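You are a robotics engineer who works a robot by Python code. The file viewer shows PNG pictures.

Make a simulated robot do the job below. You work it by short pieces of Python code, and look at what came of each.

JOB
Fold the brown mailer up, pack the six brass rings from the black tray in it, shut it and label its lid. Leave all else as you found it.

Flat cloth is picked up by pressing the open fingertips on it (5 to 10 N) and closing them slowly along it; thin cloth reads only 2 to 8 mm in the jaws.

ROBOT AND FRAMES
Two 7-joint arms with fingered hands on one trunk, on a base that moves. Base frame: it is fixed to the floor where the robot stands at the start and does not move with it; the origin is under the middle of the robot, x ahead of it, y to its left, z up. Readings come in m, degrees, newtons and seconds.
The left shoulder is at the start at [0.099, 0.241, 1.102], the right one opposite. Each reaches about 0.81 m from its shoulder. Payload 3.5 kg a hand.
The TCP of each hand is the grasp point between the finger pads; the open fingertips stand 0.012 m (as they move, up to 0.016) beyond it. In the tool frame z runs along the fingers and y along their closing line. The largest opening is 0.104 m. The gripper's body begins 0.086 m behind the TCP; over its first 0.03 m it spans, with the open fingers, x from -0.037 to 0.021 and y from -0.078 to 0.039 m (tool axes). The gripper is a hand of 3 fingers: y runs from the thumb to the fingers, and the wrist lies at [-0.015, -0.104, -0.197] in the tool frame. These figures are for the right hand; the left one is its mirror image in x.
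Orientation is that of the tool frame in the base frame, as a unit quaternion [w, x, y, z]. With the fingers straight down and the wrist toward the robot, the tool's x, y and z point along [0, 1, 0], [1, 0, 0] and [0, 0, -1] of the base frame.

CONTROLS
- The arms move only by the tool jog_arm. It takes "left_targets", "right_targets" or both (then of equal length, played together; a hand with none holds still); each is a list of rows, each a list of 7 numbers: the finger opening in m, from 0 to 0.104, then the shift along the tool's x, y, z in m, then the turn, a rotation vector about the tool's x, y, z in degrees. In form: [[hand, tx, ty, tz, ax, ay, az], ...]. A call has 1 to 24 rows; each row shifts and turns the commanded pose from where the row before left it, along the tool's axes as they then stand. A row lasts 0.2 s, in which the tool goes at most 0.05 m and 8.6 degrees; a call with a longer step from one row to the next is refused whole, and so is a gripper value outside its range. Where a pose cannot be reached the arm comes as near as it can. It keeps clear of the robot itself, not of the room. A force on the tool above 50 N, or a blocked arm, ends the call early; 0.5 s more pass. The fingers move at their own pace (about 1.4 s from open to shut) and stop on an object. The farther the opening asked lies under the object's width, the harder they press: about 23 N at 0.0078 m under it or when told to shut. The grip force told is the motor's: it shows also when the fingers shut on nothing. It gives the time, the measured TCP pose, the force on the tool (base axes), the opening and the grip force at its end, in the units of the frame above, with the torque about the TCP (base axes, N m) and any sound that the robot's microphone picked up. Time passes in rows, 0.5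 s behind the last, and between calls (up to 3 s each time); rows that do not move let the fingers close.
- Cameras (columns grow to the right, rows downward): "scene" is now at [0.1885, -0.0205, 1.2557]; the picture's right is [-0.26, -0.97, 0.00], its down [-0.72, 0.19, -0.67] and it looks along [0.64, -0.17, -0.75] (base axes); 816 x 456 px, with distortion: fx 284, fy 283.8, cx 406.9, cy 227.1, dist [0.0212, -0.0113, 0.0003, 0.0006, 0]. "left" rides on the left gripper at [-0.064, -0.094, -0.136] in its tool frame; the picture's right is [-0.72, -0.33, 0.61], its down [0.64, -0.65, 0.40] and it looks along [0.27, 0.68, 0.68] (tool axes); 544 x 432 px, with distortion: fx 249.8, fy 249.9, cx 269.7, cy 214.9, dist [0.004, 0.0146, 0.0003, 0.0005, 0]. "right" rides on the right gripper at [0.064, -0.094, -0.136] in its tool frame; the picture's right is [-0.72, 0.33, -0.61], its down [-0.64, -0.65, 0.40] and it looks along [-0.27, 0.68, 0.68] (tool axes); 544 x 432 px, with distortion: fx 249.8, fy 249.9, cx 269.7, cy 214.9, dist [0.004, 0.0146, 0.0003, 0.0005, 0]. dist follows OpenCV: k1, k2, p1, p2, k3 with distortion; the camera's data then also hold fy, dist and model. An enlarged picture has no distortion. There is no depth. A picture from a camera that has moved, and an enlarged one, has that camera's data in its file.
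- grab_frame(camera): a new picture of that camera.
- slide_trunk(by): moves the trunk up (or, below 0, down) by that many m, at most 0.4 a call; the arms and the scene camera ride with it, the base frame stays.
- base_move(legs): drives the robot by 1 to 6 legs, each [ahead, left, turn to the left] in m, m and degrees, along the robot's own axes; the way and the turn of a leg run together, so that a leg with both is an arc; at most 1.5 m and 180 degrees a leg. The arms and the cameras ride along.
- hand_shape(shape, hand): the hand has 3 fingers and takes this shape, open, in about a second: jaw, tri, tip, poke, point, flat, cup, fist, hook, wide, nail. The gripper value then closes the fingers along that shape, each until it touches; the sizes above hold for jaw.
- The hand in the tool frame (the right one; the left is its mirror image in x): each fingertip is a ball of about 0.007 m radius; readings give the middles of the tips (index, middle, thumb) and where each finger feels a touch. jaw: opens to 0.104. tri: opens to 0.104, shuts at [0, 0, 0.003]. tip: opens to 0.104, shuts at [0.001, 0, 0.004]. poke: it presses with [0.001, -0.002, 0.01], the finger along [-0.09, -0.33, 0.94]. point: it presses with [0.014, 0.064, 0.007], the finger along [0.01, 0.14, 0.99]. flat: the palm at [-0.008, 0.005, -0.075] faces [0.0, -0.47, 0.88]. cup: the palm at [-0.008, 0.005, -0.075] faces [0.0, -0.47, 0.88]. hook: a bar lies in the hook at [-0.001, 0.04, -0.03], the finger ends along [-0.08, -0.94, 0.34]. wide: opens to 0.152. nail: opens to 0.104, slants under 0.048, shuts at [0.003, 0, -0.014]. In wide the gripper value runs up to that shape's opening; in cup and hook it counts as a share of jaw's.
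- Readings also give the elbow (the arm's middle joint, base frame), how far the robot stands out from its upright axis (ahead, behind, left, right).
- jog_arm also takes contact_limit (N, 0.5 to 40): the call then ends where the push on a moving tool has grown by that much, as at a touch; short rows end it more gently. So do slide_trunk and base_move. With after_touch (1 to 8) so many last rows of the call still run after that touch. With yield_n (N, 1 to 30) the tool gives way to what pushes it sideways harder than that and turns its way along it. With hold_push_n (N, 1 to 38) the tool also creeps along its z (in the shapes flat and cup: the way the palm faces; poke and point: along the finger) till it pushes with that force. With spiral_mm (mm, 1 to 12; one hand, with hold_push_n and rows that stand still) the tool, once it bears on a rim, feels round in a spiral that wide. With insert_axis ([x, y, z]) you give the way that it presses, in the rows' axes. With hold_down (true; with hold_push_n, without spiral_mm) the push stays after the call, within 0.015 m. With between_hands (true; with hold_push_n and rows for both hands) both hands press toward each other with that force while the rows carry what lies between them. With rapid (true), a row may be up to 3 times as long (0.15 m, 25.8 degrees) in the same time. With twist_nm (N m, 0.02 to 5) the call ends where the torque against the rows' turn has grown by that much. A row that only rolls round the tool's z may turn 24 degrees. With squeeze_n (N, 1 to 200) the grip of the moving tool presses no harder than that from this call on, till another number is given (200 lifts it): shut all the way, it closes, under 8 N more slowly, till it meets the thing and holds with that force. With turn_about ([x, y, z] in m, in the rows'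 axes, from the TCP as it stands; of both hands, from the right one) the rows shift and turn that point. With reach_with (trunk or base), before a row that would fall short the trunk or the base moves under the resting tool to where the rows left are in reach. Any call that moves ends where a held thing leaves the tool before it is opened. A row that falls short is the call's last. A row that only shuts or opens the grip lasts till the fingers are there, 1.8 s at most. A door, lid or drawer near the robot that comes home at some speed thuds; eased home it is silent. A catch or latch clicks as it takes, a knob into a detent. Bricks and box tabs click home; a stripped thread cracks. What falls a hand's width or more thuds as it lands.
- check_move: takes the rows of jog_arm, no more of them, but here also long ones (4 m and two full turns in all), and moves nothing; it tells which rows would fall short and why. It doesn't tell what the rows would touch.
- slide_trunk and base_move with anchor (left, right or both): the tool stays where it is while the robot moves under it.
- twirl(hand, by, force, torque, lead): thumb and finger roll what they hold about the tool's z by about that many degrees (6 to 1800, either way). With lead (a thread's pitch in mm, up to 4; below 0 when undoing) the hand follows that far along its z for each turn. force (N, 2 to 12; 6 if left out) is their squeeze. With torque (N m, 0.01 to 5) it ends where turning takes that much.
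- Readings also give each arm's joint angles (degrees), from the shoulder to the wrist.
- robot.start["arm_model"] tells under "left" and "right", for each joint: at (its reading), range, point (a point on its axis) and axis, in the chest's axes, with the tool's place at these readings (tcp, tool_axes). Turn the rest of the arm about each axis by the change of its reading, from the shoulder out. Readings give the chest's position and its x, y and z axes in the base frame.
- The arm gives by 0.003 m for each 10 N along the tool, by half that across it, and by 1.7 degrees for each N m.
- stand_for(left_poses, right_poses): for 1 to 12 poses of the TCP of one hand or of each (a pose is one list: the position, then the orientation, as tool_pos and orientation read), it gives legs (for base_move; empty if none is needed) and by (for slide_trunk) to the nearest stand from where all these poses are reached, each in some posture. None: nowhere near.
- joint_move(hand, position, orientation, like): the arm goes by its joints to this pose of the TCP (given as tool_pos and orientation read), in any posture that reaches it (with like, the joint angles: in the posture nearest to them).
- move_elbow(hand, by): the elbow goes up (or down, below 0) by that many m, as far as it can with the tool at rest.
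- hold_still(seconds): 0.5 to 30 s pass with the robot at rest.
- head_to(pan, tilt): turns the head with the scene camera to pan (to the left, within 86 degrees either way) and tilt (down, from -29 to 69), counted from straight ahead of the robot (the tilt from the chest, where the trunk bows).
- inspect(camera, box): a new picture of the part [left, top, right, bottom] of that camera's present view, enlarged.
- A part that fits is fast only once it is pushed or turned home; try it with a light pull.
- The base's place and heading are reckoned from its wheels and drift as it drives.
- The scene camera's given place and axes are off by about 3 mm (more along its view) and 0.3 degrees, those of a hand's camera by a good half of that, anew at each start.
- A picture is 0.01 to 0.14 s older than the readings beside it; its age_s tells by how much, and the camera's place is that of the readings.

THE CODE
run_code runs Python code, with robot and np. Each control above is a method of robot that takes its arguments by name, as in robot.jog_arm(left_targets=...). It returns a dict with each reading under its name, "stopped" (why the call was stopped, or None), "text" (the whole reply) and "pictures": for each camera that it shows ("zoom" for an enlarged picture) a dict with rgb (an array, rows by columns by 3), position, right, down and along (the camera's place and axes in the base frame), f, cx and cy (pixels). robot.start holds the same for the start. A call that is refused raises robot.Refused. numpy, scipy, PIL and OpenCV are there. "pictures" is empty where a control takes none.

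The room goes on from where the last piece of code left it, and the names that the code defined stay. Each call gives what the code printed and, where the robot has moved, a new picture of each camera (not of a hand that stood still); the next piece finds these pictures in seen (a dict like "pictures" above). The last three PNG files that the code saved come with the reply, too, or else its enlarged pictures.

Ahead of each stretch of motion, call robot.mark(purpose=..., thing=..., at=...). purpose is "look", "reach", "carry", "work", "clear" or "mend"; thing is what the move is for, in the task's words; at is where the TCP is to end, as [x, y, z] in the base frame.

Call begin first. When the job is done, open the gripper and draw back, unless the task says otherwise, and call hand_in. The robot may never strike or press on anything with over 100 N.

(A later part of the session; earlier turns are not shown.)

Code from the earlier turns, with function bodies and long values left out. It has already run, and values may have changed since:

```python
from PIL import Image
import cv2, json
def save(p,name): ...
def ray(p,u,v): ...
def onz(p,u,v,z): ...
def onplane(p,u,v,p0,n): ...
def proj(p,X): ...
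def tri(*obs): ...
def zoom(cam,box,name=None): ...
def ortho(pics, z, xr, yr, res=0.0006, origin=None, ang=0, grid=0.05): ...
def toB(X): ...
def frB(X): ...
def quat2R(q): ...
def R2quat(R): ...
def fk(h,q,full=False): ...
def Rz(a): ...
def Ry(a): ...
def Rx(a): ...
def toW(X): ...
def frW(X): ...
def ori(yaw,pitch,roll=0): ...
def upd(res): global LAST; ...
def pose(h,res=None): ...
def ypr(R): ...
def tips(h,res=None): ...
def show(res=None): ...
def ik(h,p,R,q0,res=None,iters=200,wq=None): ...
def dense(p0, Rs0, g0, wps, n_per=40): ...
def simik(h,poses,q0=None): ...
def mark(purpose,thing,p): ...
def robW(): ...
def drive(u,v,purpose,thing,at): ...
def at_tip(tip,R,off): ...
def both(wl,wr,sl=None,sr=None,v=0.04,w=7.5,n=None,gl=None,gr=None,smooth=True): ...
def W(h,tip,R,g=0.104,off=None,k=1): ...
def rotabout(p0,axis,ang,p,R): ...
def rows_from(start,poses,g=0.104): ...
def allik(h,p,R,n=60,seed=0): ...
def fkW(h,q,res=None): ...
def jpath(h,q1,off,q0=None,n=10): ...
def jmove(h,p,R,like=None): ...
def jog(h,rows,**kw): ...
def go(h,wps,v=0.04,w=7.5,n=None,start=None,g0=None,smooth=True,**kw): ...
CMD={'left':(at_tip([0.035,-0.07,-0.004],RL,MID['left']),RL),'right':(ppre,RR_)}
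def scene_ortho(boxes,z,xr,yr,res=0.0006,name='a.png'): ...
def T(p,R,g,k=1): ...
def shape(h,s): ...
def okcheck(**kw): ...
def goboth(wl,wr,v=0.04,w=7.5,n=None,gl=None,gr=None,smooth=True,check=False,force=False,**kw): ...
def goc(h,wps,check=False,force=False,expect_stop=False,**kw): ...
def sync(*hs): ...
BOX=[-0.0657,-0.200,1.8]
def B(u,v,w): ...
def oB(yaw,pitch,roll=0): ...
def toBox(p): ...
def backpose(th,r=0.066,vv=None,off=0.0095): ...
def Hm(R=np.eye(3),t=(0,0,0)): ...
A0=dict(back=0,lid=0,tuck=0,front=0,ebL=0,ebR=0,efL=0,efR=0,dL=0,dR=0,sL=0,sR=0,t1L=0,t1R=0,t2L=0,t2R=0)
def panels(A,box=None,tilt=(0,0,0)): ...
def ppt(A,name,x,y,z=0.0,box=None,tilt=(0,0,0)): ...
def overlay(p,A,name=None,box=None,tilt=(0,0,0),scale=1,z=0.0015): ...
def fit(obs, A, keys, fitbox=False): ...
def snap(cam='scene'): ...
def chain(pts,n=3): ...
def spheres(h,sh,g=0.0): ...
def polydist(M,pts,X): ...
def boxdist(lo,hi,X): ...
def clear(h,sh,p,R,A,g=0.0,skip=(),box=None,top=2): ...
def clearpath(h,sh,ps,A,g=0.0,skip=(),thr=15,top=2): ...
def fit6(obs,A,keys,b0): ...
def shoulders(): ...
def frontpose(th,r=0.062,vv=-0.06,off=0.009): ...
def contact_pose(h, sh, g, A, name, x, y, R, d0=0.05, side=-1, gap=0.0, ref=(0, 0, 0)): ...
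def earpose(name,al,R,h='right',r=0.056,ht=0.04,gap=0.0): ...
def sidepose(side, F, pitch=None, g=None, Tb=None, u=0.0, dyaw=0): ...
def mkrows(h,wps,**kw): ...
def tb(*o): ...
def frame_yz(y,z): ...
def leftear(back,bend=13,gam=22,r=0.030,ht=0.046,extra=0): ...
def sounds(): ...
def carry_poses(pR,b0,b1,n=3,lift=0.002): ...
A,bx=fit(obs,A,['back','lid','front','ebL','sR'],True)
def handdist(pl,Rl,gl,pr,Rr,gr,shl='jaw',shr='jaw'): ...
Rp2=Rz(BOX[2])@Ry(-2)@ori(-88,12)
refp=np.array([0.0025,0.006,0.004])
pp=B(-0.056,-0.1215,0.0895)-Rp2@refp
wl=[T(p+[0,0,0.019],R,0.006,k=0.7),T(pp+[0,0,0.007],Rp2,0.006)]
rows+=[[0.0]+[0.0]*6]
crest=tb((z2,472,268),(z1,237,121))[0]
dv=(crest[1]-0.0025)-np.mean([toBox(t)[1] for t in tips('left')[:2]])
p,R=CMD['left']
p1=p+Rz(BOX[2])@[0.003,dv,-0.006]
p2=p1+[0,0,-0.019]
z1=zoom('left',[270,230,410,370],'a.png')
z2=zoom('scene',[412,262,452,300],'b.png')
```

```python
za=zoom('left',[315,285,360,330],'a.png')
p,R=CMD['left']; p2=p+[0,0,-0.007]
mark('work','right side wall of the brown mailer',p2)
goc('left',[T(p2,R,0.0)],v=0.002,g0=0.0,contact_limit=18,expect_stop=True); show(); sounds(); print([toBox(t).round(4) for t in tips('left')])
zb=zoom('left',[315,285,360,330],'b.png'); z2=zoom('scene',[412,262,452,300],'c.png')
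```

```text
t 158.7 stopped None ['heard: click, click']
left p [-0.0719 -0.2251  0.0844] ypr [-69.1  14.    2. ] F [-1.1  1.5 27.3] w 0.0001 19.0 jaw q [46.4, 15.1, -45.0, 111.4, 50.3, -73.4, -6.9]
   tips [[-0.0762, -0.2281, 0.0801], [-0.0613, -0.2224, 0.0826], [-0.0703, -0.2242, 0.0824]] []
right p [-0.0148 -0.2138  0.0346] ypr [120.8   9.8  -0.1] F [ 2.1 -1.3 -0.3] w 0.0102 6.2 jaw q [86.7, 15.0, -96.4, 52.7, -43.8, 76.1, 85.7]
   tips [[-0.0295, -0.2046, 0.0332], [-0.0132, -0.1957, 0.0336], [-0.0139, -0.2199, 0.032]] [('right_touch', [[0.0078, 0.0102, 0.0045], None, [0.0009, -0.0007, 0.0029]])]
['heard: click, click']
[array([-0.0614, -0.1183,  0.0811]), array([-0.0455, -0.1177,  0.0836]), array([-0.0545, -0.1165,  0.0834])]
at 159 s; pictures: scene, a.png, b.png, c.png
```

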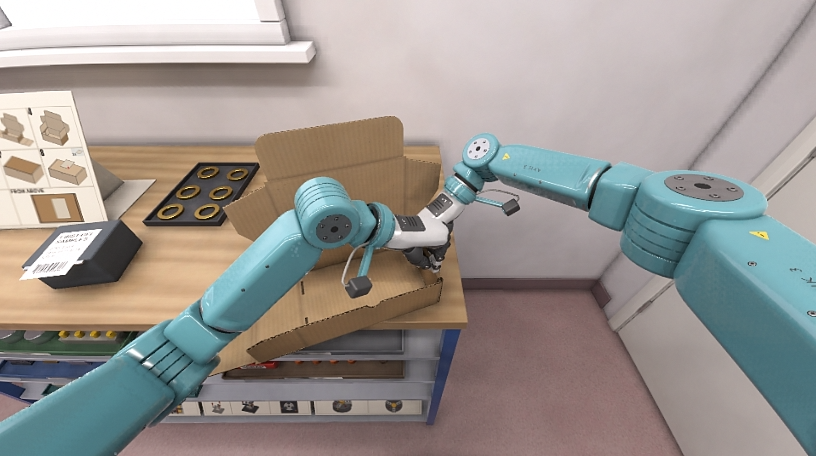

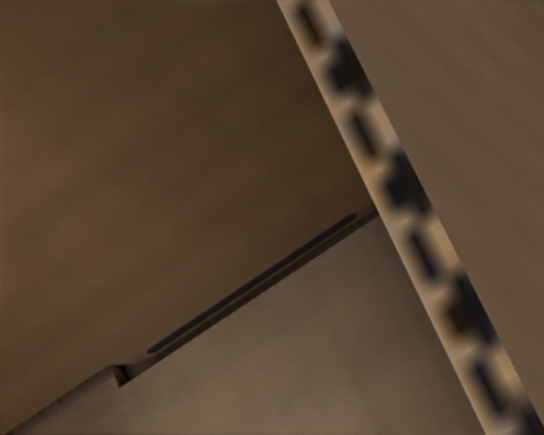

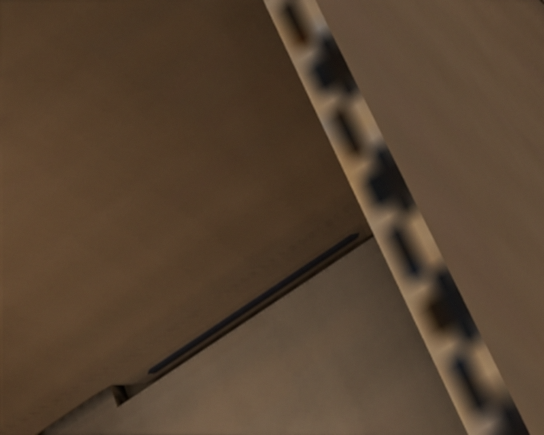

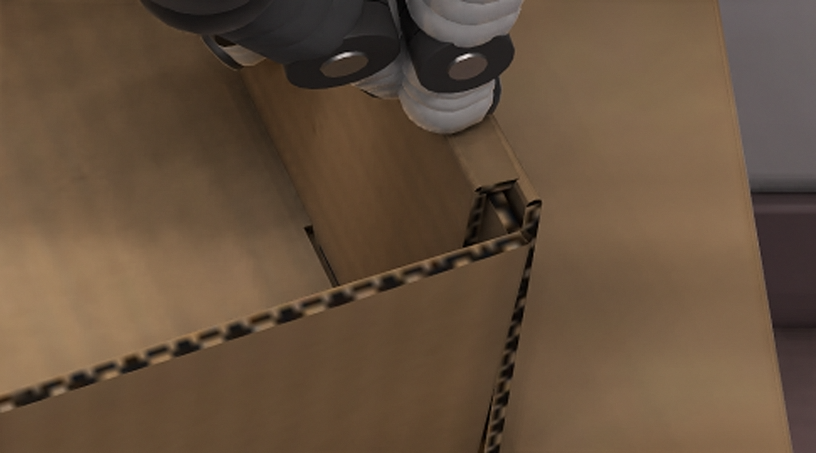

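```python
A.update(sR=90,t1R=90,t2R=90,back=86,lid=0,ebL=2,efL=0,front=86,efR=90,ebR=90); BOX[:]=[-0.0565,-0.0965,18.8]
REL=oB(-90,42); RHr=oB(78,5); pHr=B(0.005,-0.04,0)
pL,RLc=CMD['left']; pR,RRc=CMD['right']
p0=earpose('efL',0,REL,h='left',gap=0.016)[0]
wl=[T(pL+Rz(BOX[2])@[-0.005,0.01,0.05],RLc,0.0),T(B(-0.09,0.05,0.135),oB(-90,28),0.0),T(B(-0.125,0.16,0.09),REL,0.0),T(p0,REL,0.0,k=1.3)]
wr=[T(pR+[0,0,0.003],RRc,0.03,k=14),T(pR+[0,0,0.07],RRc,0.03),T(B(0.005,-0.06,0.108),oB(85,7),0.02),T(pHr+[0,0,0.05],RHr,0.0),T(pHr+[0,0,0.013],RHr,0.0,k=1.6)]
a,b,pa,pb=both(wl,wr,sl=CMD['left'],sr=CMD['right'],gl=0.0,gr=0.012); print(len(a),[round(r_[0],3) for r_ in b])
clearpath('left','jaw',pa,A,thr=12); clearpath('right','jaw',pb,A,g=[r_[0] for r_ in b],thr=8); print([handdist(*x,0,*y,0.03)[0] for x,y in zip(pa,pb)])
goboth(wl,wr,gl=0.0,gr=0.012,check=True)
for name in ('efL','ebL'):
    for al in (0,45,90,134):
        p,part,d=earpose(name,al,REL,h='left'); AA=dict(A); AA[name]=al
        if name=='ebL': AA['efL']=85
        print(name,al,toBox(p).round(3),part,clear('left','jaw',p,REL,AA,skip=(name,),top=2),handdist(p,REL,0,pHr+[0,0,0.009],RHr,0),round(ik('left',p,REL,[10,50,0,120,100,-70,-30])[1],4))
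```

```text
11 [0.025, 0.03, 0.03, 0.03, 0.026, 0.026, 0.019, 0.009, 0.0, 0.0, 0.0]
   right 0 [(0, 't2R', 'idx'), (3, 'efR', 'idx')]
   right 1 [(2, 't2R', 'idx'), (3, 't1R', 'idx')]
   right 10 [(2, 'base', 'thumb'), (6, 'bench', 'thumb')]
[18, 20, 33, 66, 93, 109, 135, 164, 181, 189, 193]
11 rows True
efL 0 [-0.105  0.175  0.037] mid [(31, 'sL', 'thumb'), (35, 't1L', 'thumb')] (187, 'mid', 'idx') 0.0
efL 45 [-0.059  0.176  0.04 ] mid [(25, 'sL', 'thumb'), (28, 't1L', 'thumb')] (170, 'mid', 'idx') 0.0
efL 90 [-0.026  0.136  0.042] mid [(27, 'sL', 'thumb'), (31, 'base', 'thumb')] (125, 'mid', 'idx') 0.0001
efL 134 [-0.029  0.094  0.042] idx [(27, 'base', 'thumb'), (31, 'bench', 'thumb')] (84, 'mid', 'idx') 0.0
ebL 0 [0.101 0.175 0.037] idx [(21, 'dL', 'idx'), (26, 'bench', 'thumb')] (179, 'idx', 'mid') 0.0
ebL 45 [0.055 0.173 0.04 ] idx [(19, 'dL', 'mid'), (25, 'sL', 'thumb')] (164, 'idx', 'mid') 0.0
ebL 90 [0.025 0.136 0.042] mid [(17, 'efL', 'idx'), (27, 'sL', 'thumb')] (124, 'mid', 'mid') 0.0
ebL 134 [0.026 0.096 0.042] mid [(22, 'efL', 'thumb'), (27, 'base', 'thumb')] (85, 'mid', 'mid') 0.0
at 159 s; pictures: scene
```

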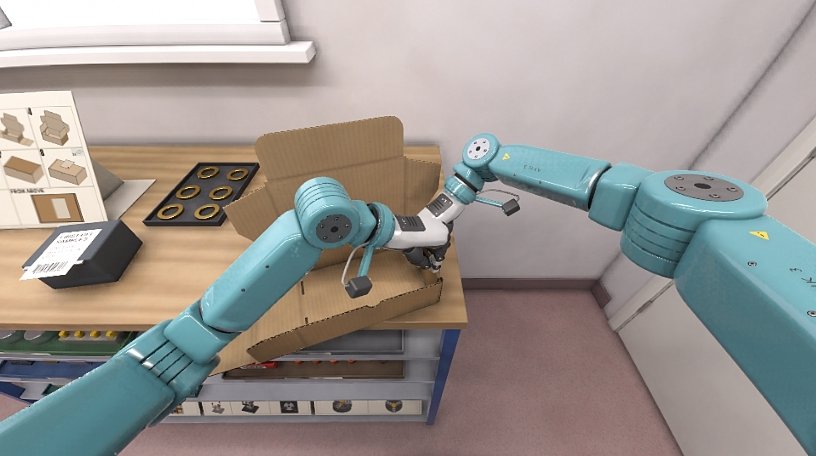

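```python
mark('clear','right side wall of the brown mailer',pR+[0,0,0.07])
jog('right',[[0.032]+[0.0]*6],squeeze_n=200)
wr=[T(pR+[0,0,0.07],RRc,0.032),T(B(0.005,-0.06,0.110),oB(85,7),0.025),T(pHr+[0,0,0.05],RHr,0.0),T(pHr+[0,0,0.013],RHr,0.0,k=2)]
a,b,pa,pb=both(wl,wr,sl=CMD['left'],sr=CMD['right'],gl=0.0,gr=0.032,n=13); clearpath('right','jaw',pb,A,g=[r_[0] for r_ in b],thr=8); print([handdist(*x,0,*y,0.03)[0] for x,y in zip(pa,pb)])
mark('reach','left front ear of the brown mailer',p0)
goboth(wl,wr,gl=0.0,gr=0.032,n=13)
mark('work','base of the brown mailer',pHr+[0,0,0.009])
jog('right',[[0.0]+[0.0]*6]*4,hold_push_n=26,hold_down=True); show(); sounds()
z1=zoom('scene',[190,200,470,385]); overlay(z1,A,'a.png',z=0)
```

```text
right 0 [(3, 't1R', 'idx'), (3, 't2R', 'idx')]
   right 12 [(2, 'base', 'thumb'), (6, 'bench', 'thumb')]
[20, 21, 25, 40, 58, 74, 93, 119, 147, 172, 184, 190, 193]
t 166.3 stopped None []
left p [-0.2304  0.03    0.0373] ypr [-70.9  42.3  -0.1] F [ 0.1 -0.4 -0.7] w 0.0001 22.5 jaw q [-26.2, 32.4, 20.8, 124.8, 113.8, -69.4, -77.7]
   tips [[-0.2368, 0.0281, 0.0348], [-0.2195, 0.0269, 0.0373], [-0.2271, 0.028, 0.04]] [('left_mean force', [0.05, -0.07, -0.23])]
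right p [-0.0377 -0.1322  0.0071] ypr [96.2  5.   0.1] F [-1.8 -6.8 25.3] w 0.0 22.9 jaw q [91.5, 14.4, -108.2, 75.6, -52.9, 39.7, 123.0]
   tips [[-0.0427, -0.1298, 0.0037], [-0.028, -0.1295, 0.0041], [-0.037, -0.1343, 0.0052]] [('right_mean force', [-1.73, -4.81, 17.3]), ('right_touch', [None, None, [0.0007, -0.0028, 0.0066]])]
[]
at 167 s; pictures: scene, right, left, a.png
```

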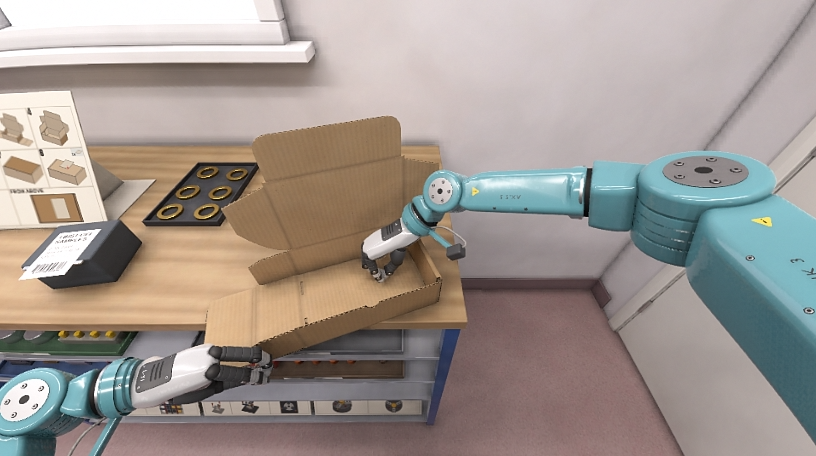

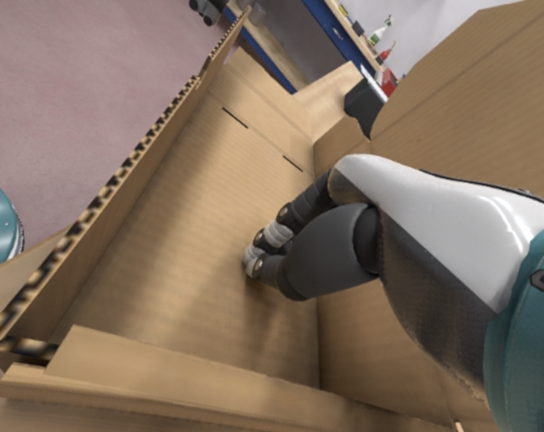

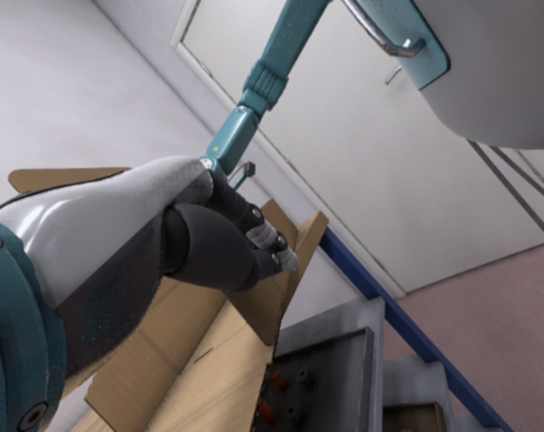

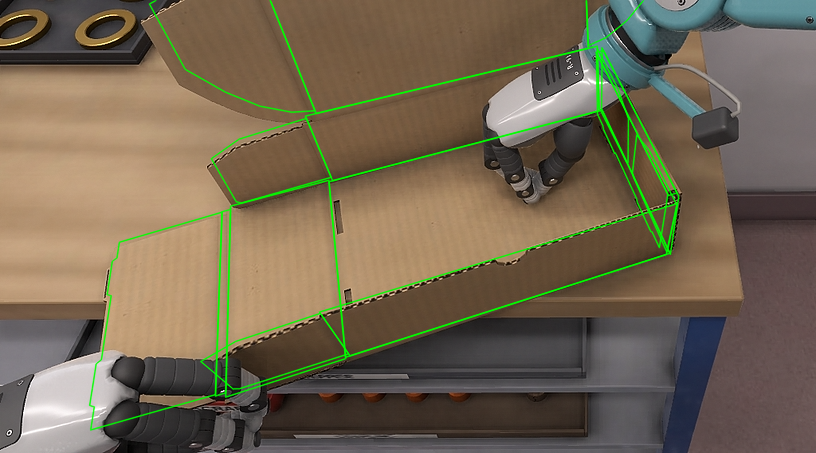

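```python
A.update(back=90,lid=0,front=87); sync('left')
w2=[T(earpose('efL',al,REL,h='left')[0],REL,0.0) for al in (0,25,50,75,95,115,134)]
mark('work','left front ear of the brown mailer',w2[-1][0])
goc('left',w2,v=0.014,g0=0.0); show()
zz=zoom('scene',[200,220,400,380]); overlay(zz,dict(A,efL=130),'a.png',z=0)
A.update(efL=84)
w1=[T(B(-0.02,0.15,0.043),REL,0.0),T(B(0.025,0.222,0.045),REL,0.0),T(B(0.09,0.232,0.038),REL,0.0),T(B(0.116,0.20,0.036),REL,0.0),T(earpose('ebL',0,REL,h='left',gap=0.008)[0],REL,0.0)]
ps=goc('left',w1,v=0.03,g0=0.0,check=True); clearpath('left','jaw',ps,A,thr=12)
w2=[T(earpose('ebL',al,REL,h='left')[0],REL,0.0) for al in (0,25,50,75,95,115,136)]
mark('reach','left back ear of the brown mailer',w1[-1][0])
goc('left',w1,v=0.03,g0=0.0)
mark('work','left back ear of the brown mailer',w2[-1][0])
goc('left',w2,v=0.014,g0=0.0); show()
zz=zoom('scene',[200,220,400,380]); overlay(zz,dict(A,ebL=130),'b.png',z=0)
```

```text
t 170.5 stopped None []
left p [-0.1124 -0.0181  0.0398] ypr [-71.6  42.2   0.1] F [0.7 0.5 0.6] w 0.0001 23.4 jaw q [3.3, 33.1, -0.2, 110.6, 104.6, -64.2, -68.3]
   tips [[-0.1188, -0.0199, 0.0373], [-0.0986, -0.0207, 0.0393], [-0.1084, -0.0201, 0.0426]] []
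right p [-0.0376 -0.1321  0.0071] ypr [96.3  4.9  0.1] F [-2.4 -6.4 24.4] w 0.0 22.8 jaw q [91.5, 14.3, -108.2, 75.6, -52.9, 39.7, 123.0]
   tips [[-0.0426, -0.1297, 0.0037], [-0.028, -0.1294, 0.0041], [-0.0369, -0.1342, 0.0052]] [('right_touch', [None, None, [0.0008, -0.0028, 0.0068]])]
10 rows True
   left 0 [(-8, 'efL', 'thumb'), (27, 'base', 'thumb')]
   left 1 [(5, 'efL', 'mid'), (28, 'sL', 'thumb')]
   left 7 [(2, 'dispenser', 'wrist'), (22, 'ebL', 'idx')]
   left 8 [(8, 'dispenser', 'wrist'), (23, 'ebL', 'idx')]
   left 9 [(10, 'ebL', 'idx'), (24, 'dL', 'idx')]
t 176.7 stopped None []
left p [-0.0645  0.      0.0361] ypr [-71.5  42.3   0.2] F [-4.1  1.   1.6] w 0.0001 22.8 jaw q [13.3, 32.6, -2.8, 98.5, 106.5, -67.9, -71.6]
   tips [[-0.0702, 0.0011, 0.032], [-0.0503, -0.0055, 0.0365], [-0.0593, -0.0016, 0.0394]] [('left_touch', [None, [0.0174, 0.0237, -0.0009], None])]
right p [-0.0375 -0.132   0.0071] ypr [96.3  4.9  0.1] F [ 0.3 -6.3 23.7] w 0.0 22.8 jaw q [91.6, 14.4, -108.2, 75.6, -52.9, 39.7, 123.0]
   tips [[-0.0425, -0.1295, 0.0037], [-0.0279, -0.1293, 0.0041], [-0.0366, -0.1335, 0.0043]] [('right_touch', [None, None, [0.0008, -0.0022, 0.0056]])]
at 177 s; pictures: scene, left, a.png, b.png
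```

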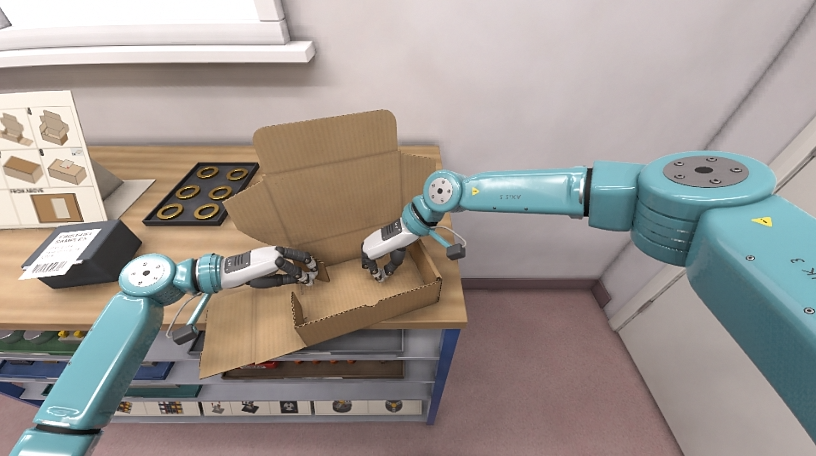

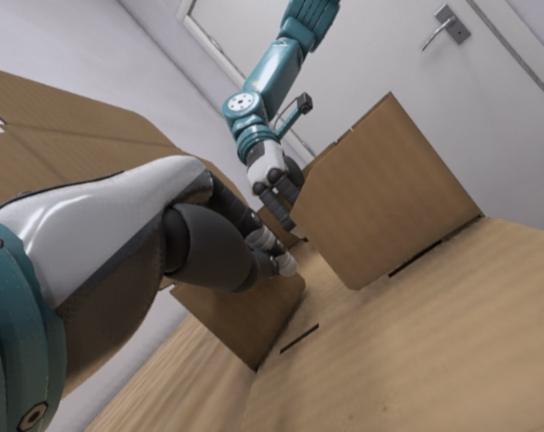

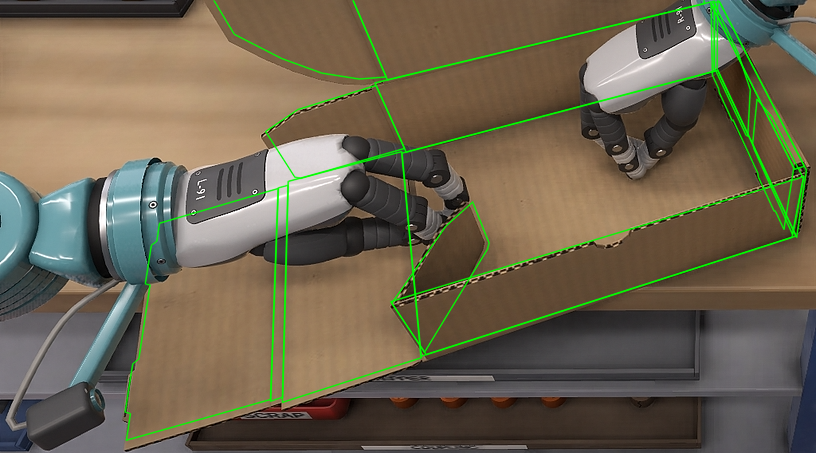

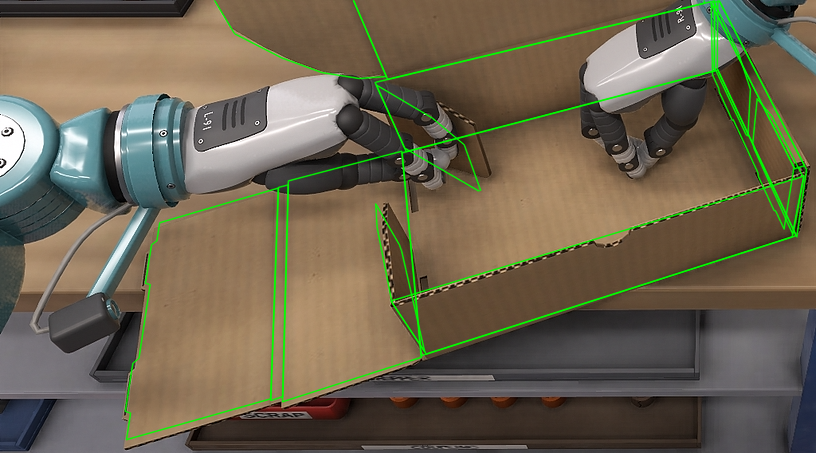

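```python
A.update(efL=84,ebL=86,back=86,front=87)
wa=[T(B(0.02,0.17,0.05),REL,0.0),T(B(-0.015,0.26,0.06),oB(-90,50),0.02),sidepose('L',(0.192,0.035),60,0.045,u=-0.032),sidepose('L',(0.188,-0.028),70,0.07,u=-0.035),sidepose('L',(0.134,-0.032),70,0.075,u=-0.035)]
wb=[sidepose('L',F,70,0.075,u=u_) for F,u_ in (((0.128,0.02),-0.035),((0.105,0.07),-0.033),((0.065,0.105),-0.02))]+[sidepose('L',(0.015,0.117),68,0.075,u=0.0),sidepose('L',(-0.026,0.115),Tb=(0.0135,0.045),u=0.005)]
wc=[sidepose('L',(-0.046,0.102),Tb=(0.0135,0.045),u=0.005),sidepose('L',(-0.054,0.083),Tb=(0.0135,0.045),u=0.005),sidepose('L',(-0.052,0.066),Tb=(0.013,0.044),u=0.005),sidepose('L',(-0.045,0.051),Tb=(0.012,0.039),u=0.005),sidepose('L',(-0.035,0.043),Tb=(0.0115,0.035),u=0.005),sidepose('L',(-0.024,0.039),Tb=(0.0115,0.033),u=0.005)]
rows,ps=mkrows('left',wa,v=0.035,start=CMD['left'],g0=0.0); print(len(rows)); clearpath('left','jaw',ps,A,g=[r_[0] for r_ in rows],thr=16)
rows,ps=mkrows('left',wb+wc,v=0.02,start=wa[-1][:2],g0=0.075); print([clear('left','jaw',*x,A0,g=r_[0],skip=tuple(panels(A)),top=1)[0] for x,r_ in zip(ps,rows)]); print([handdist(*x,r_[0],*pose('right'),0)[0] for x,r_ in zip(ps,rows)])
print([clear('left','jaw',*x,A,g=r_[0],skip=('sL','t1L','t2L','efL','ebL','base','bench','dispenser'),top=1)[0] for x,r_ in zip(ps,rows)][4:])
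print(robot.check_move(left_targets=rows_from(CMD['left'],[(w_[0],w_[1]) for w_ in wa+wb+wc],0.05))['text'])
```

```text
12
   left 0 [(-10, 'ebL', 'mid'), (15, 'efL', 'idx')]
   left 11 [(5, 't2L', 'mid'), (24, 'bench', 'mid')]
[(23, 'bench', 'mid'), (25, 'bench', 'mid'), (35, 'bench', 'mid'), (39, 'bench', 'thumb'), (34, 'bench', 'thumb'), (29, 'bench', 'thumb'), (23, 'bench', 'thumb'), (21, 'bench', 'thumb'), (23, 'bench', 'thumb'), (19, 'bench', 'wrist'), (19, 'bench', 'wrist'), (32, 'bench', 'wrist'), (42, 'bench', 'thumb'), (42, 'bench', 'thumb'), (42, 'bench', 'thumb'), (42, 'bench', 'thumb'), (41, 'bench', 'thumb'), (42, 'bench', 'thumb'), (38, 'bench', 'thumb'), (30, 'bench', 'thumb')]
[259, 253, 247, 239, 228, 215, 200, 184, 167, 148, 128, 104, 88, 78, 70, 64, 61, 63, 64, 78]
[(111, 'front', 'idx'), (102, 'front', 'idx'), (93, 'front', 'idx'), (85, 'front', 'idx'), (81, 'dL', 'mid'), (70, 'dL', 'mid'), (65, 'dL', 'mid'), (60, 'dL', 'palm'), (55, 'dL', 'palm'), (55, 'dL', 'palm'), (54, 'dL', 'palm'), (49, 'dL', 'wrist'), (43, 'dL', 'wrist'), (37, 'dL', 'wrist'), (34, 'dL', 'wrist'), (34, 'dL', 'wrist')]
left hand would fall short: row 4, 5 (row 4: joint 6 at its end (1 is at the shoulder); short by 0.015 m and 2.0 degrees; another posture of the arm reaches the last pose; with reach_with the robot looks for a place from which the rows are in reach)
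left fingertips at the last pose, as now bent (base frame): [[0.582, -0.324, 0.942], [0.6, -0.334, 0.938], [0.592, -0.331, 0.944]]
at 179 s; pictures: scene
```

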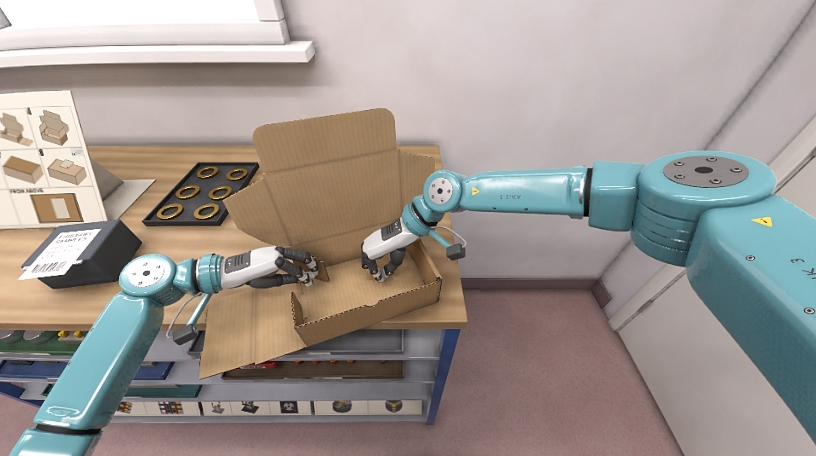

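```python
wa=[T(B(0.02,0.17,0.05),REL,0.0),T(B(-0.02,0.255,0.06),oB(-82,48),0.02),sidepose('L',(0.188,0.035),57,0.045,u=-0.045,dyaw=18),sidepose('L',(0.185,-0.028),66,0.07,u=-0.05,dyaw=24),sidepose('L',(0.136,-0.034),68,0.075,u=-0.036,dyaw=22)]
wb=[sidepose('L',F,70,0.075,u=u_,dyaw=dy) for F,u_,dy in (((0.128,0.02),-0.035,15),((0.105,0.07),-0.033,8),((0.065,0.105),-0.02,2))]+[sidepose('L',(0.015,0.117),68,0.075,u=0.0),sidepose('L',(-0.026,0.115),Tb=(0.0135,0.045),u=0.005)]
rows,ps=mkrows('left',wa,v=0.035,start=CMD['left'],g0=0.0); print(len(rows)); clearpath('left','jaw',ps,A,g=[r_[0] for r_ in rows],thr=16)
t=robot.check_move(left_targets=rows_from(CMD['left'],[(w_[0],w_[1]) for w_ in wa+wb+wc],0.05))['text']; print(t[:260])
if t.startswith('every'):
    mark('reach','left side wall of the brown mailer',wa[-1][0])
    goc('left',wa,v=0.035,g0=0.0)
    mark('work','left side wall of the brown mailer',wb[-1][0])
    goc('left',wb,v=0.018,g0=0.075); show(); print([toBox(t).round(4) for t in tips('left')])
    zz=zoom('scene',[220,220,380,370],'a.png'); zoom('right',[170,0,370,200],'b.png')
```

```text
12
   left 0 [(-10, 'ebL', 'idx'), (16, 'efL', 'idx')]
   left 8 [(15, 't2L', 'idx'), (56, 'bench', 'mid')]
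   left 11 [(7, 't2L', 'mid'), (27, 'bench', 'mid')]
every row is in reach
left fingertips at the last pose, as now bent (base frame): [[0.582, -0.324, 0.942], [0.599, -0.335, 0.938], [0.592, -0.331, 0.944]]
t 187.6 stopped None []
left p [-0.0908  0.019   0.0793] ypr [-71.6  60.8   0. ] F [-1.7  2.4  1.5] w 0.0631 0.0 jaw q [6.9, 25.1, 10.2, 97.5, 120.4, -76.1, -79.6]
   tips [[-0.0889, -0.0034, 0.1113], [-0.0731, 0.0009, 0.1107], [-0.0953, 0.0341, 0.0451]] [('left_touch', [None, [0.0135, 0.0378, 0.0123], None])]
right p [-0.0375 -0.1317  0.007 ] ypr [96.3  5.   0.1] F [-0.8 -5.8 24.3] w 0.0 23.1 jaw q [91.4, 14.3, -108.1, 75.5, -52.9, 39.7, 122.9]
   tips [[-0.0425, -0.1292, 0.0036], [-0.0278, -0.129, 0.004], [-0.0365, -0.1332, 0.0042]] [('right_touch', [None, None, [0.0009, -0.002, 0.0053]])]
[array([-0.0007,  0.0986,  0.1123]), array([0.0157, 0.0976, 0.1117]), array([0.0053, 0.1362, 0.0461])]
at 188 s; pictures: scene, left, a.png, b.png
```

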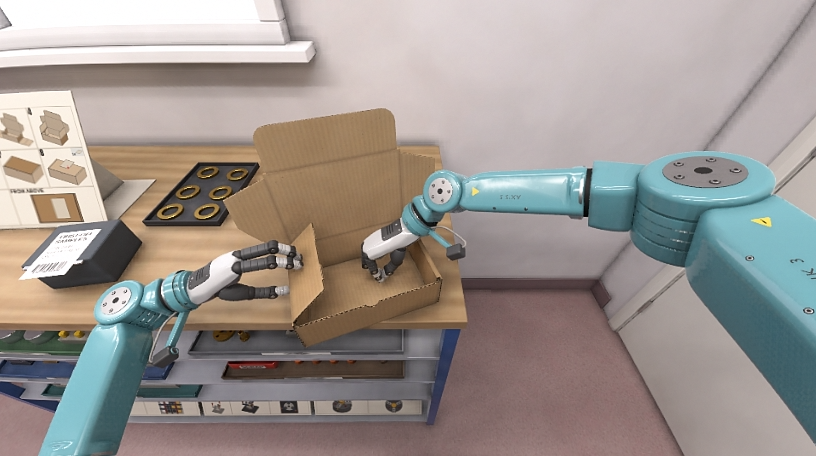

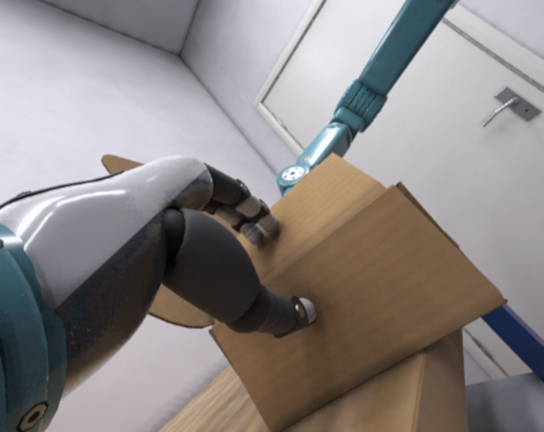

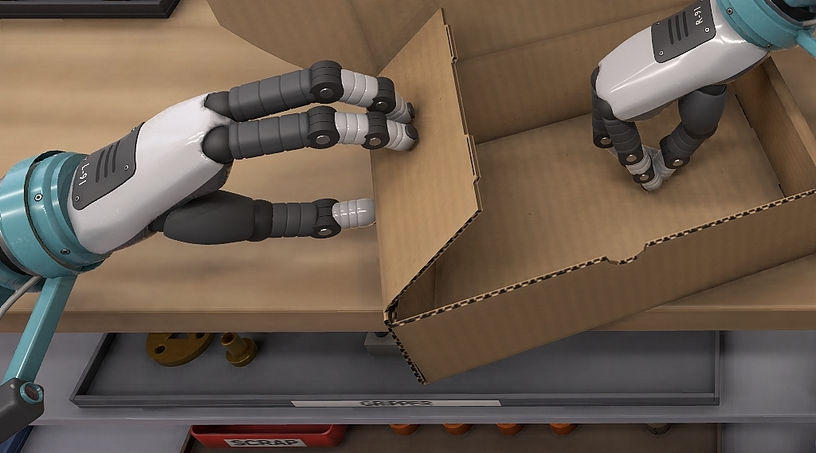

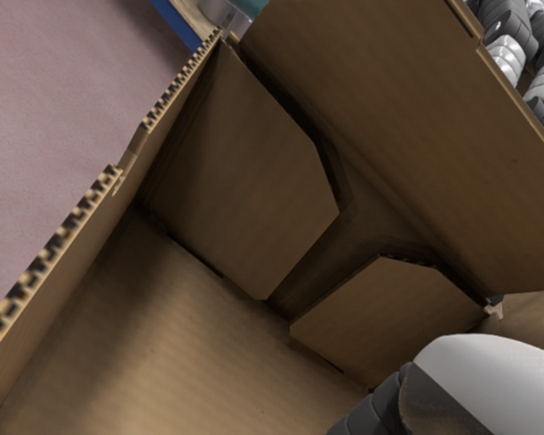

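```python
mark('work','left side wall of the brown mailer',wc[1][0])
goc('left',wc[:2],v=0.012,w=6,g0=wb[-1][2]); show(); print([toBox(t).round(4) for t in tips('left')])
z1=zoom('scene',[270,300,330,350],'a.png'); z2=zoom('right',[190,0,370,190],'b.png')
```

```text
t 189.3 stopped None []
left p [-0.0837  0.004   0.0653] ypr [-71.5  29.4   0. ] F [-0.5  0.1  1.7] w 0.0617 0.1 jaw q [15.4, 39.0, -4.0, 111.7, 94.8, -69.6, -51.8]
   tips [[-0.0778, -0.0313, 0.0803], [-0.0619, -0.0264, 0.0803], [-0.0939, 0.0335, 0.0442]] [('left_touch', [[-0.0055, 0.0346, 0.0095], [0.0114, 0.039, 0.0126], None])]
right p [-0.0382 -0.132   0.0086] ypr [96.3  5.  -0. ] F [-0.9 -5.6 24.8] w 0.0 23.1 jaw q [91.4, 14.3, -108.1, 75.5, -52.9, 39.7, 122.9]
   tips [[-0.0432, -0.1295, 0.0051], [-0.0286, -0.1293, 0.0056], [-0.0373, -0.1339, 0.0076]] [('right_touch', [None, None, [0.0012, -0.0012, 0.0067]])]
[array([0.0008, 0.0686, 0.0813]), array([0.0175, 0.0681, 0.0813]), array([0.0065, 0.1352, 0.0452])]
at 189 s; pictures: scene, left, a.png, b.png
```

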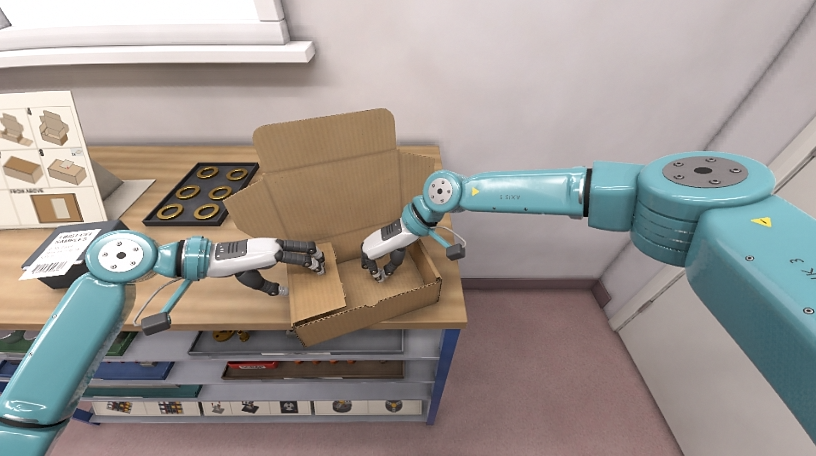

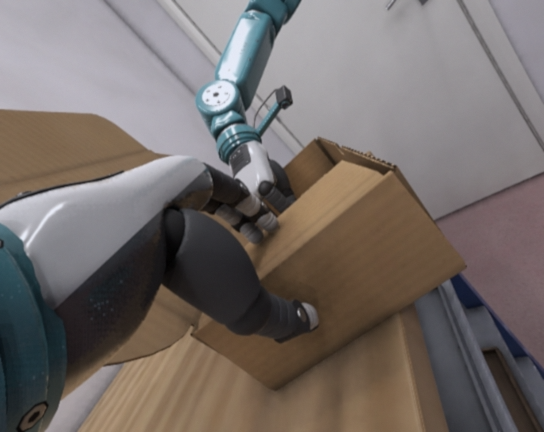

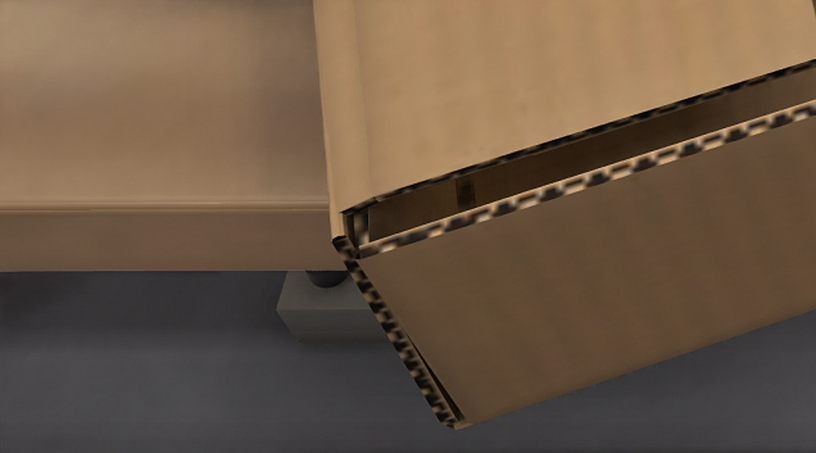

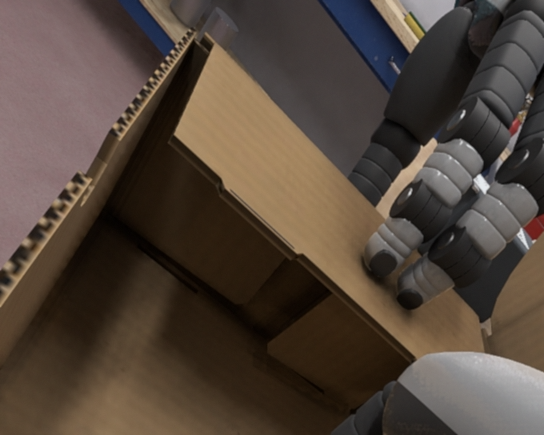

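```python
z3=zoom('right',[255,110,345,175],'a.png')
for a_ in (90,95,100,105): print(a_,proj(z2,[frW(ppt(dict(A,ebL=a_,back=87),'ebL',.0075,.074,.0015)),frW(ppt(dict(A,efL=a_,front=87),'efL',-.004,.071,.0015))]).round(0).tolist())
print('slots',proj(z2,[frW(B(u_,0.1143,0)) for u_ in (-.058,-.025,.025,.058)]).round(0).tolist())
overlay(z3,dict(A,sL=89,t1L=55,t2L=43,ebL=97,efL=90,back=87),'b.png',z=0.0015)
```

```text
90 [[267.0, 320.0], [241.0, 309.0]]
95 [[266.0, 328.0], [239.0, 315.0]]
100 [[266.0, 337.0], [236.0, 321.0]]
105 [[268.0, 347.0], [232.0, 326.0]]
slots [[144.0, 252.0], [204.0, 299.0], [284.0, 362.0], [330.0, 399.0]]
at 189 s; pictures: a.png, b.png
```

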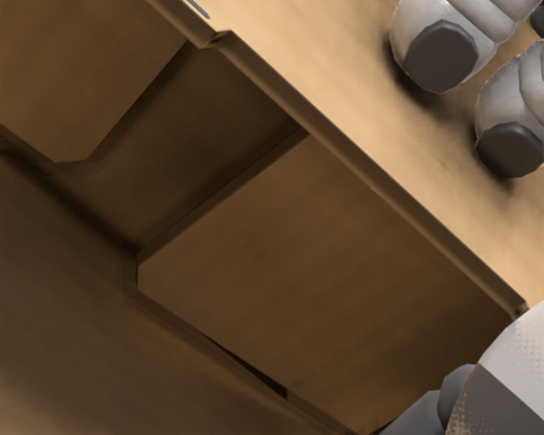

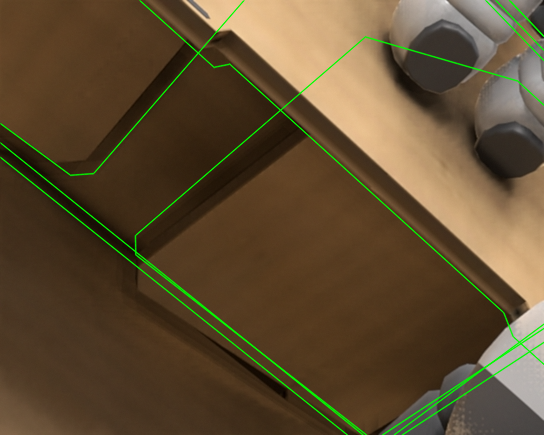

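```python
mark('work','left side wall of the brown mailer',wc[-1][0])
goc('left',wc[2:],v=0.004,w=3,g0=wc[1][2],contact_limit=12,expect_stop=True); show(); sounds(); print([toBox(t).round(4) for t in tips('left')])
z1=zoom('scene',[270,300,330,350],'a.png'); z2=zoom('right',[190,0,370,190],'b.png')
```

```text
t 191.3 stopped stopped in row 7 (left hand): the force on the tool changed by as much as was asked; the commanded pose now lies on the row's line, as far along as the tool got []
left p [-0.0847  0.0034  0.0613] ypr [-71.4  17.6   0.8] F [-0.3  0.4  2.5] w 0.0513 5.0 jaw q [22.6, 42.1, -11.7, 114.8, 85.0, -73.3, -40.8]
   tips [[-0.08, -0.029, 0.0672], [-0.0638, -0.025, 0.0674], [-0.094, 0.0317, 0.0491]] [('left_touch', [[-0.0055, 0.0289, 0.0085], [0.007, 0.0337, 0.0119], [0.0003, -0.0261, 0.0049]])]
right p [-0.0382 -0.1319  0.0086] ypr [96.4  5.   0.1] F [-2.4 -6.6 25.7] w 0.0 22.8 jaw q [91.4, 14.2, -108.1, 75.3, -52.8, 39.8, 122.9]
   tips [[-0.0432, -0.1294, 0.0052], [-0.0285, -0.1291, 0.0056], [-0.0372, -0.1338, 0.0076]] [('right_touch', [None, None, [0.0007, -0.0016, 0.0052]])]
["stopped in row 7 (left hand): the force on the tool changed by as much as was asked; the commanded pose now lies on the row's line, as far along as the tool got"]
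[array([-0.0005,  0.0715,  0.0682]), array([0.0162, 0.07  , 0.0684]), array([0.0058, 0.1334, 0.0501])]
at 192 s; pictures: scene, left, a.png, b.png
```

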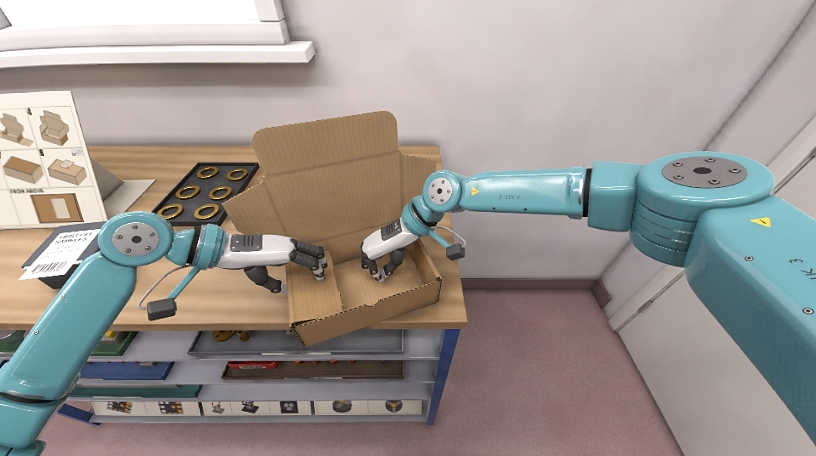

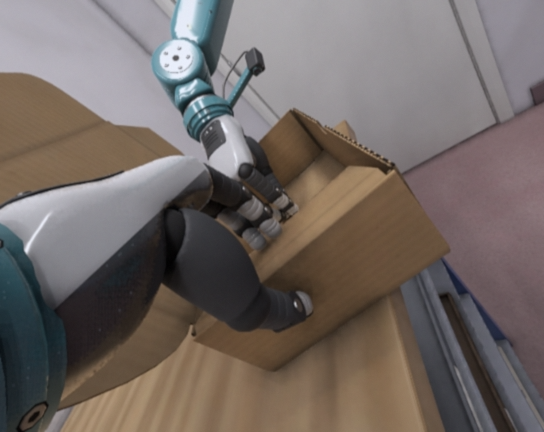

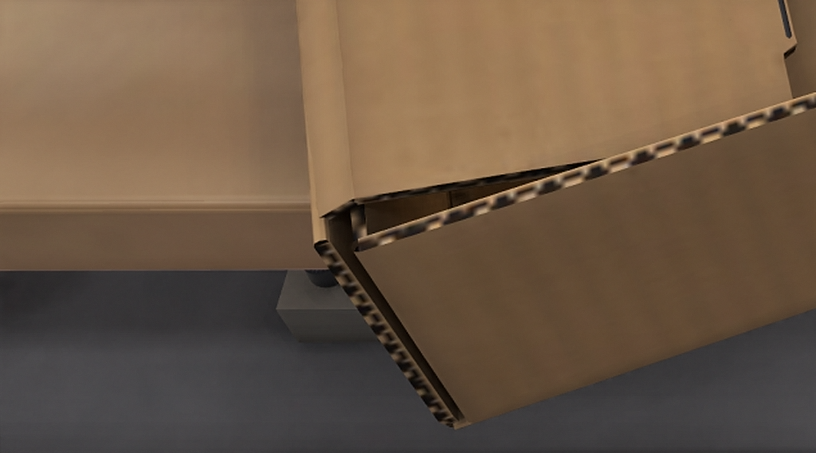

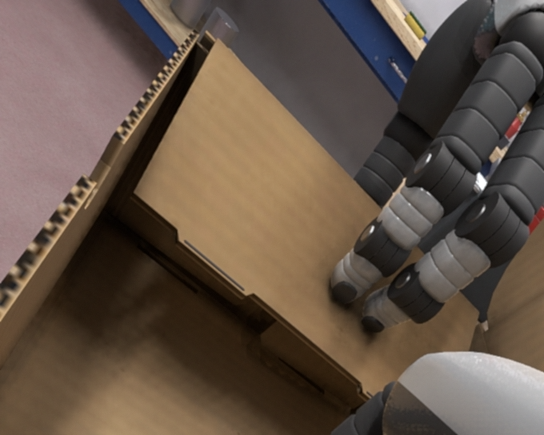

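```python
ps=snap('scene'); pr=snap('right'); pl=snap('left')
c=proj(ps,frW(np.array([B(0,0.1,0.05)])))[0]; print(c)
z1=zoom('scene',[int(c[0]-70),int(c[1]-55),int(c[0]+70),int(c[1]+55)],'z1.png')
save(pr,'r.png'); save(pl,'l.png')
show()
```

```text
[306.59   287.3728]
t 191.3 stopped stopped in row 7 (left hand): the force on the tool changed by as much as was asked; the commanded pose now lies on the row's line, as far along as the tool got []
left p [-0.0847  0.0034  0.0613] ypr [-71.4  17.6   0.8] F [-0.3  0.4  2.5] w 0.0513 5.0 jaw q [22.6, 42.1, -11.7, 114.8, 85.0, -73.3, -40.8]
   tips [[-0.08, -0.029, 0.0672], [-0.0638, -0.025, 0.0674], [-0.094, 0.0317, 0.0491]] [('left_touch', [[-0.0055, 0.0289, 0.0085], [0.007, 0.0337, 0.0119], [0.0003, -0.0261, 0.0049]])]
right p [-0.0382 -0.1319  0.0086] ypr [96.4  5.   0.1] F [-2.4 -6.6 25.7] w 0.0 22.8 jaw q [91.4, 14.2, -108.1, 75.3, -52.8, 39.8, 122.9]
   tips [[-0.0432, -0.1294, 0.0052], [-0.0285, -0.1291, 0.0056], [-0.0372, -0.1338, 0.0076]] [('right_touch', [None, None, [0.0007, -0.0016, 0.0052]])]
at 192 s; pictures: z1.png, r.png, l.png
```

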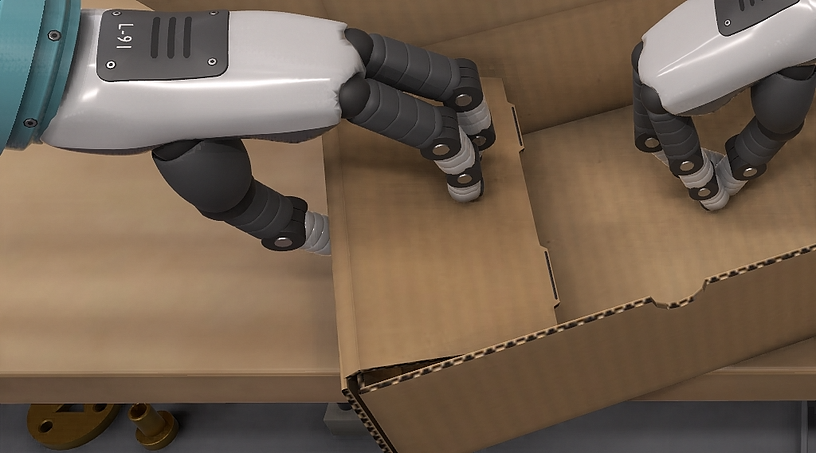

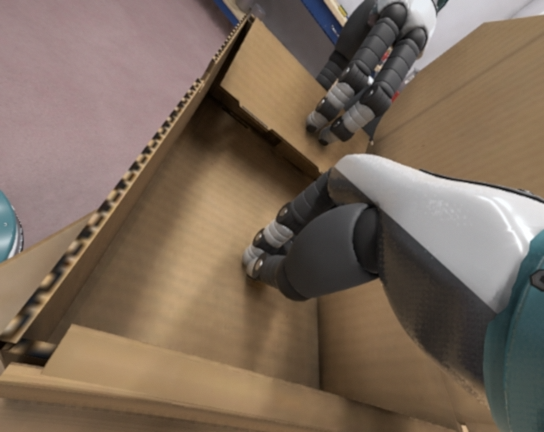

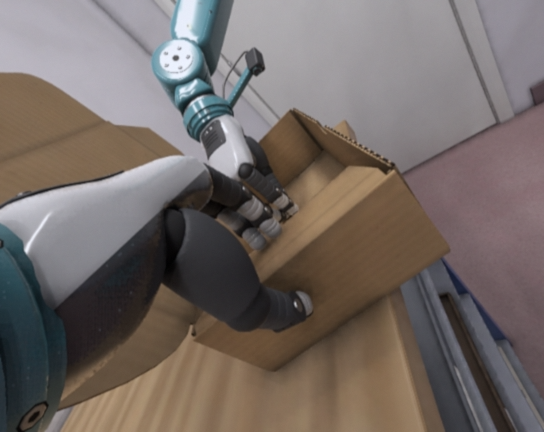

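```python
z2=zoom('right',[190,10,400,200],'z2.png')
z3=zoom('left',[160,250,330,390],'z3.png')
c=proj(ps,frW(np.array([B(0.07,0.1,0.05)])))[0]
z4=zoom('scene',[int(c[0]-35),int(c[1]-25),int(c[0]+35),int(c[1]+25)],'z4.png')
```

```text
at 192 s; pictures: z2.png, z3.png, z4.png
```

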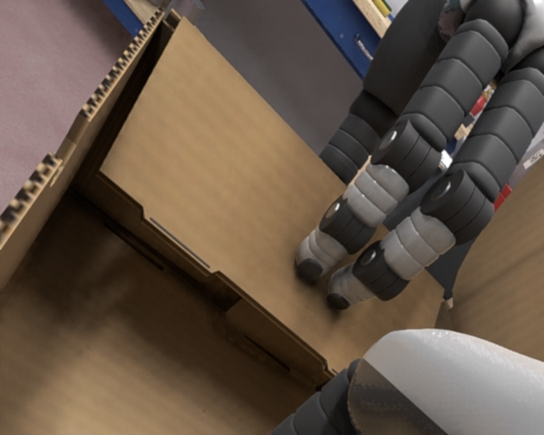

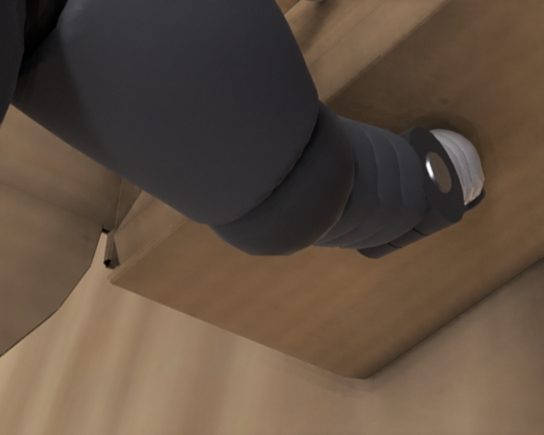

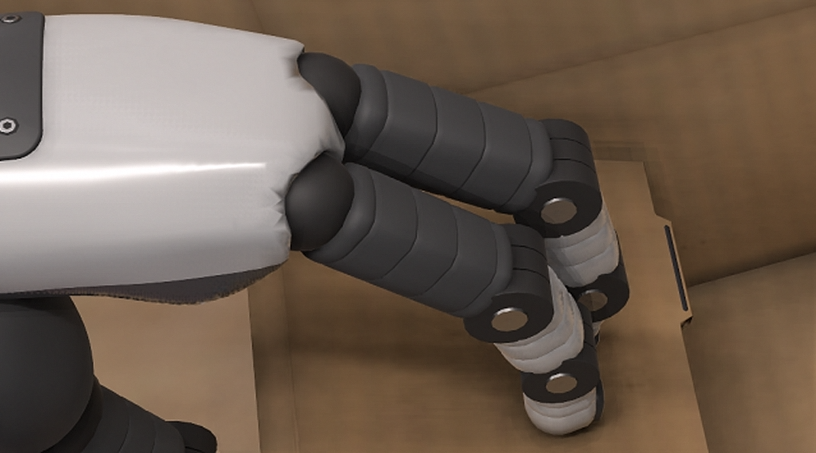

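```python
z5=zoom('right',[235,100,345,190])
im=np.asarray(z5['rgb']).astype(float)/255
g=np.clip(im*2.2,0,1)**0.7
z5b=dict(z5); z5b['rgb']=(g*255).astype(np.uint8)
Image.fromarray(cv2.resize(z5b['rgb'],None,fx=2,fy=2,interpolation=cv2.INTER_CUBIC)).save('a.png')
A.update(sL=86,t1L=57,t2L=59,ebL=100,efL=90,back=89)
overlay(z5b,A,'b.png',scale=2)
overlay(z1,A,'c.png',scale=1);
```

```text
at 192 s; pictures: a.png, b.png, c.png
```

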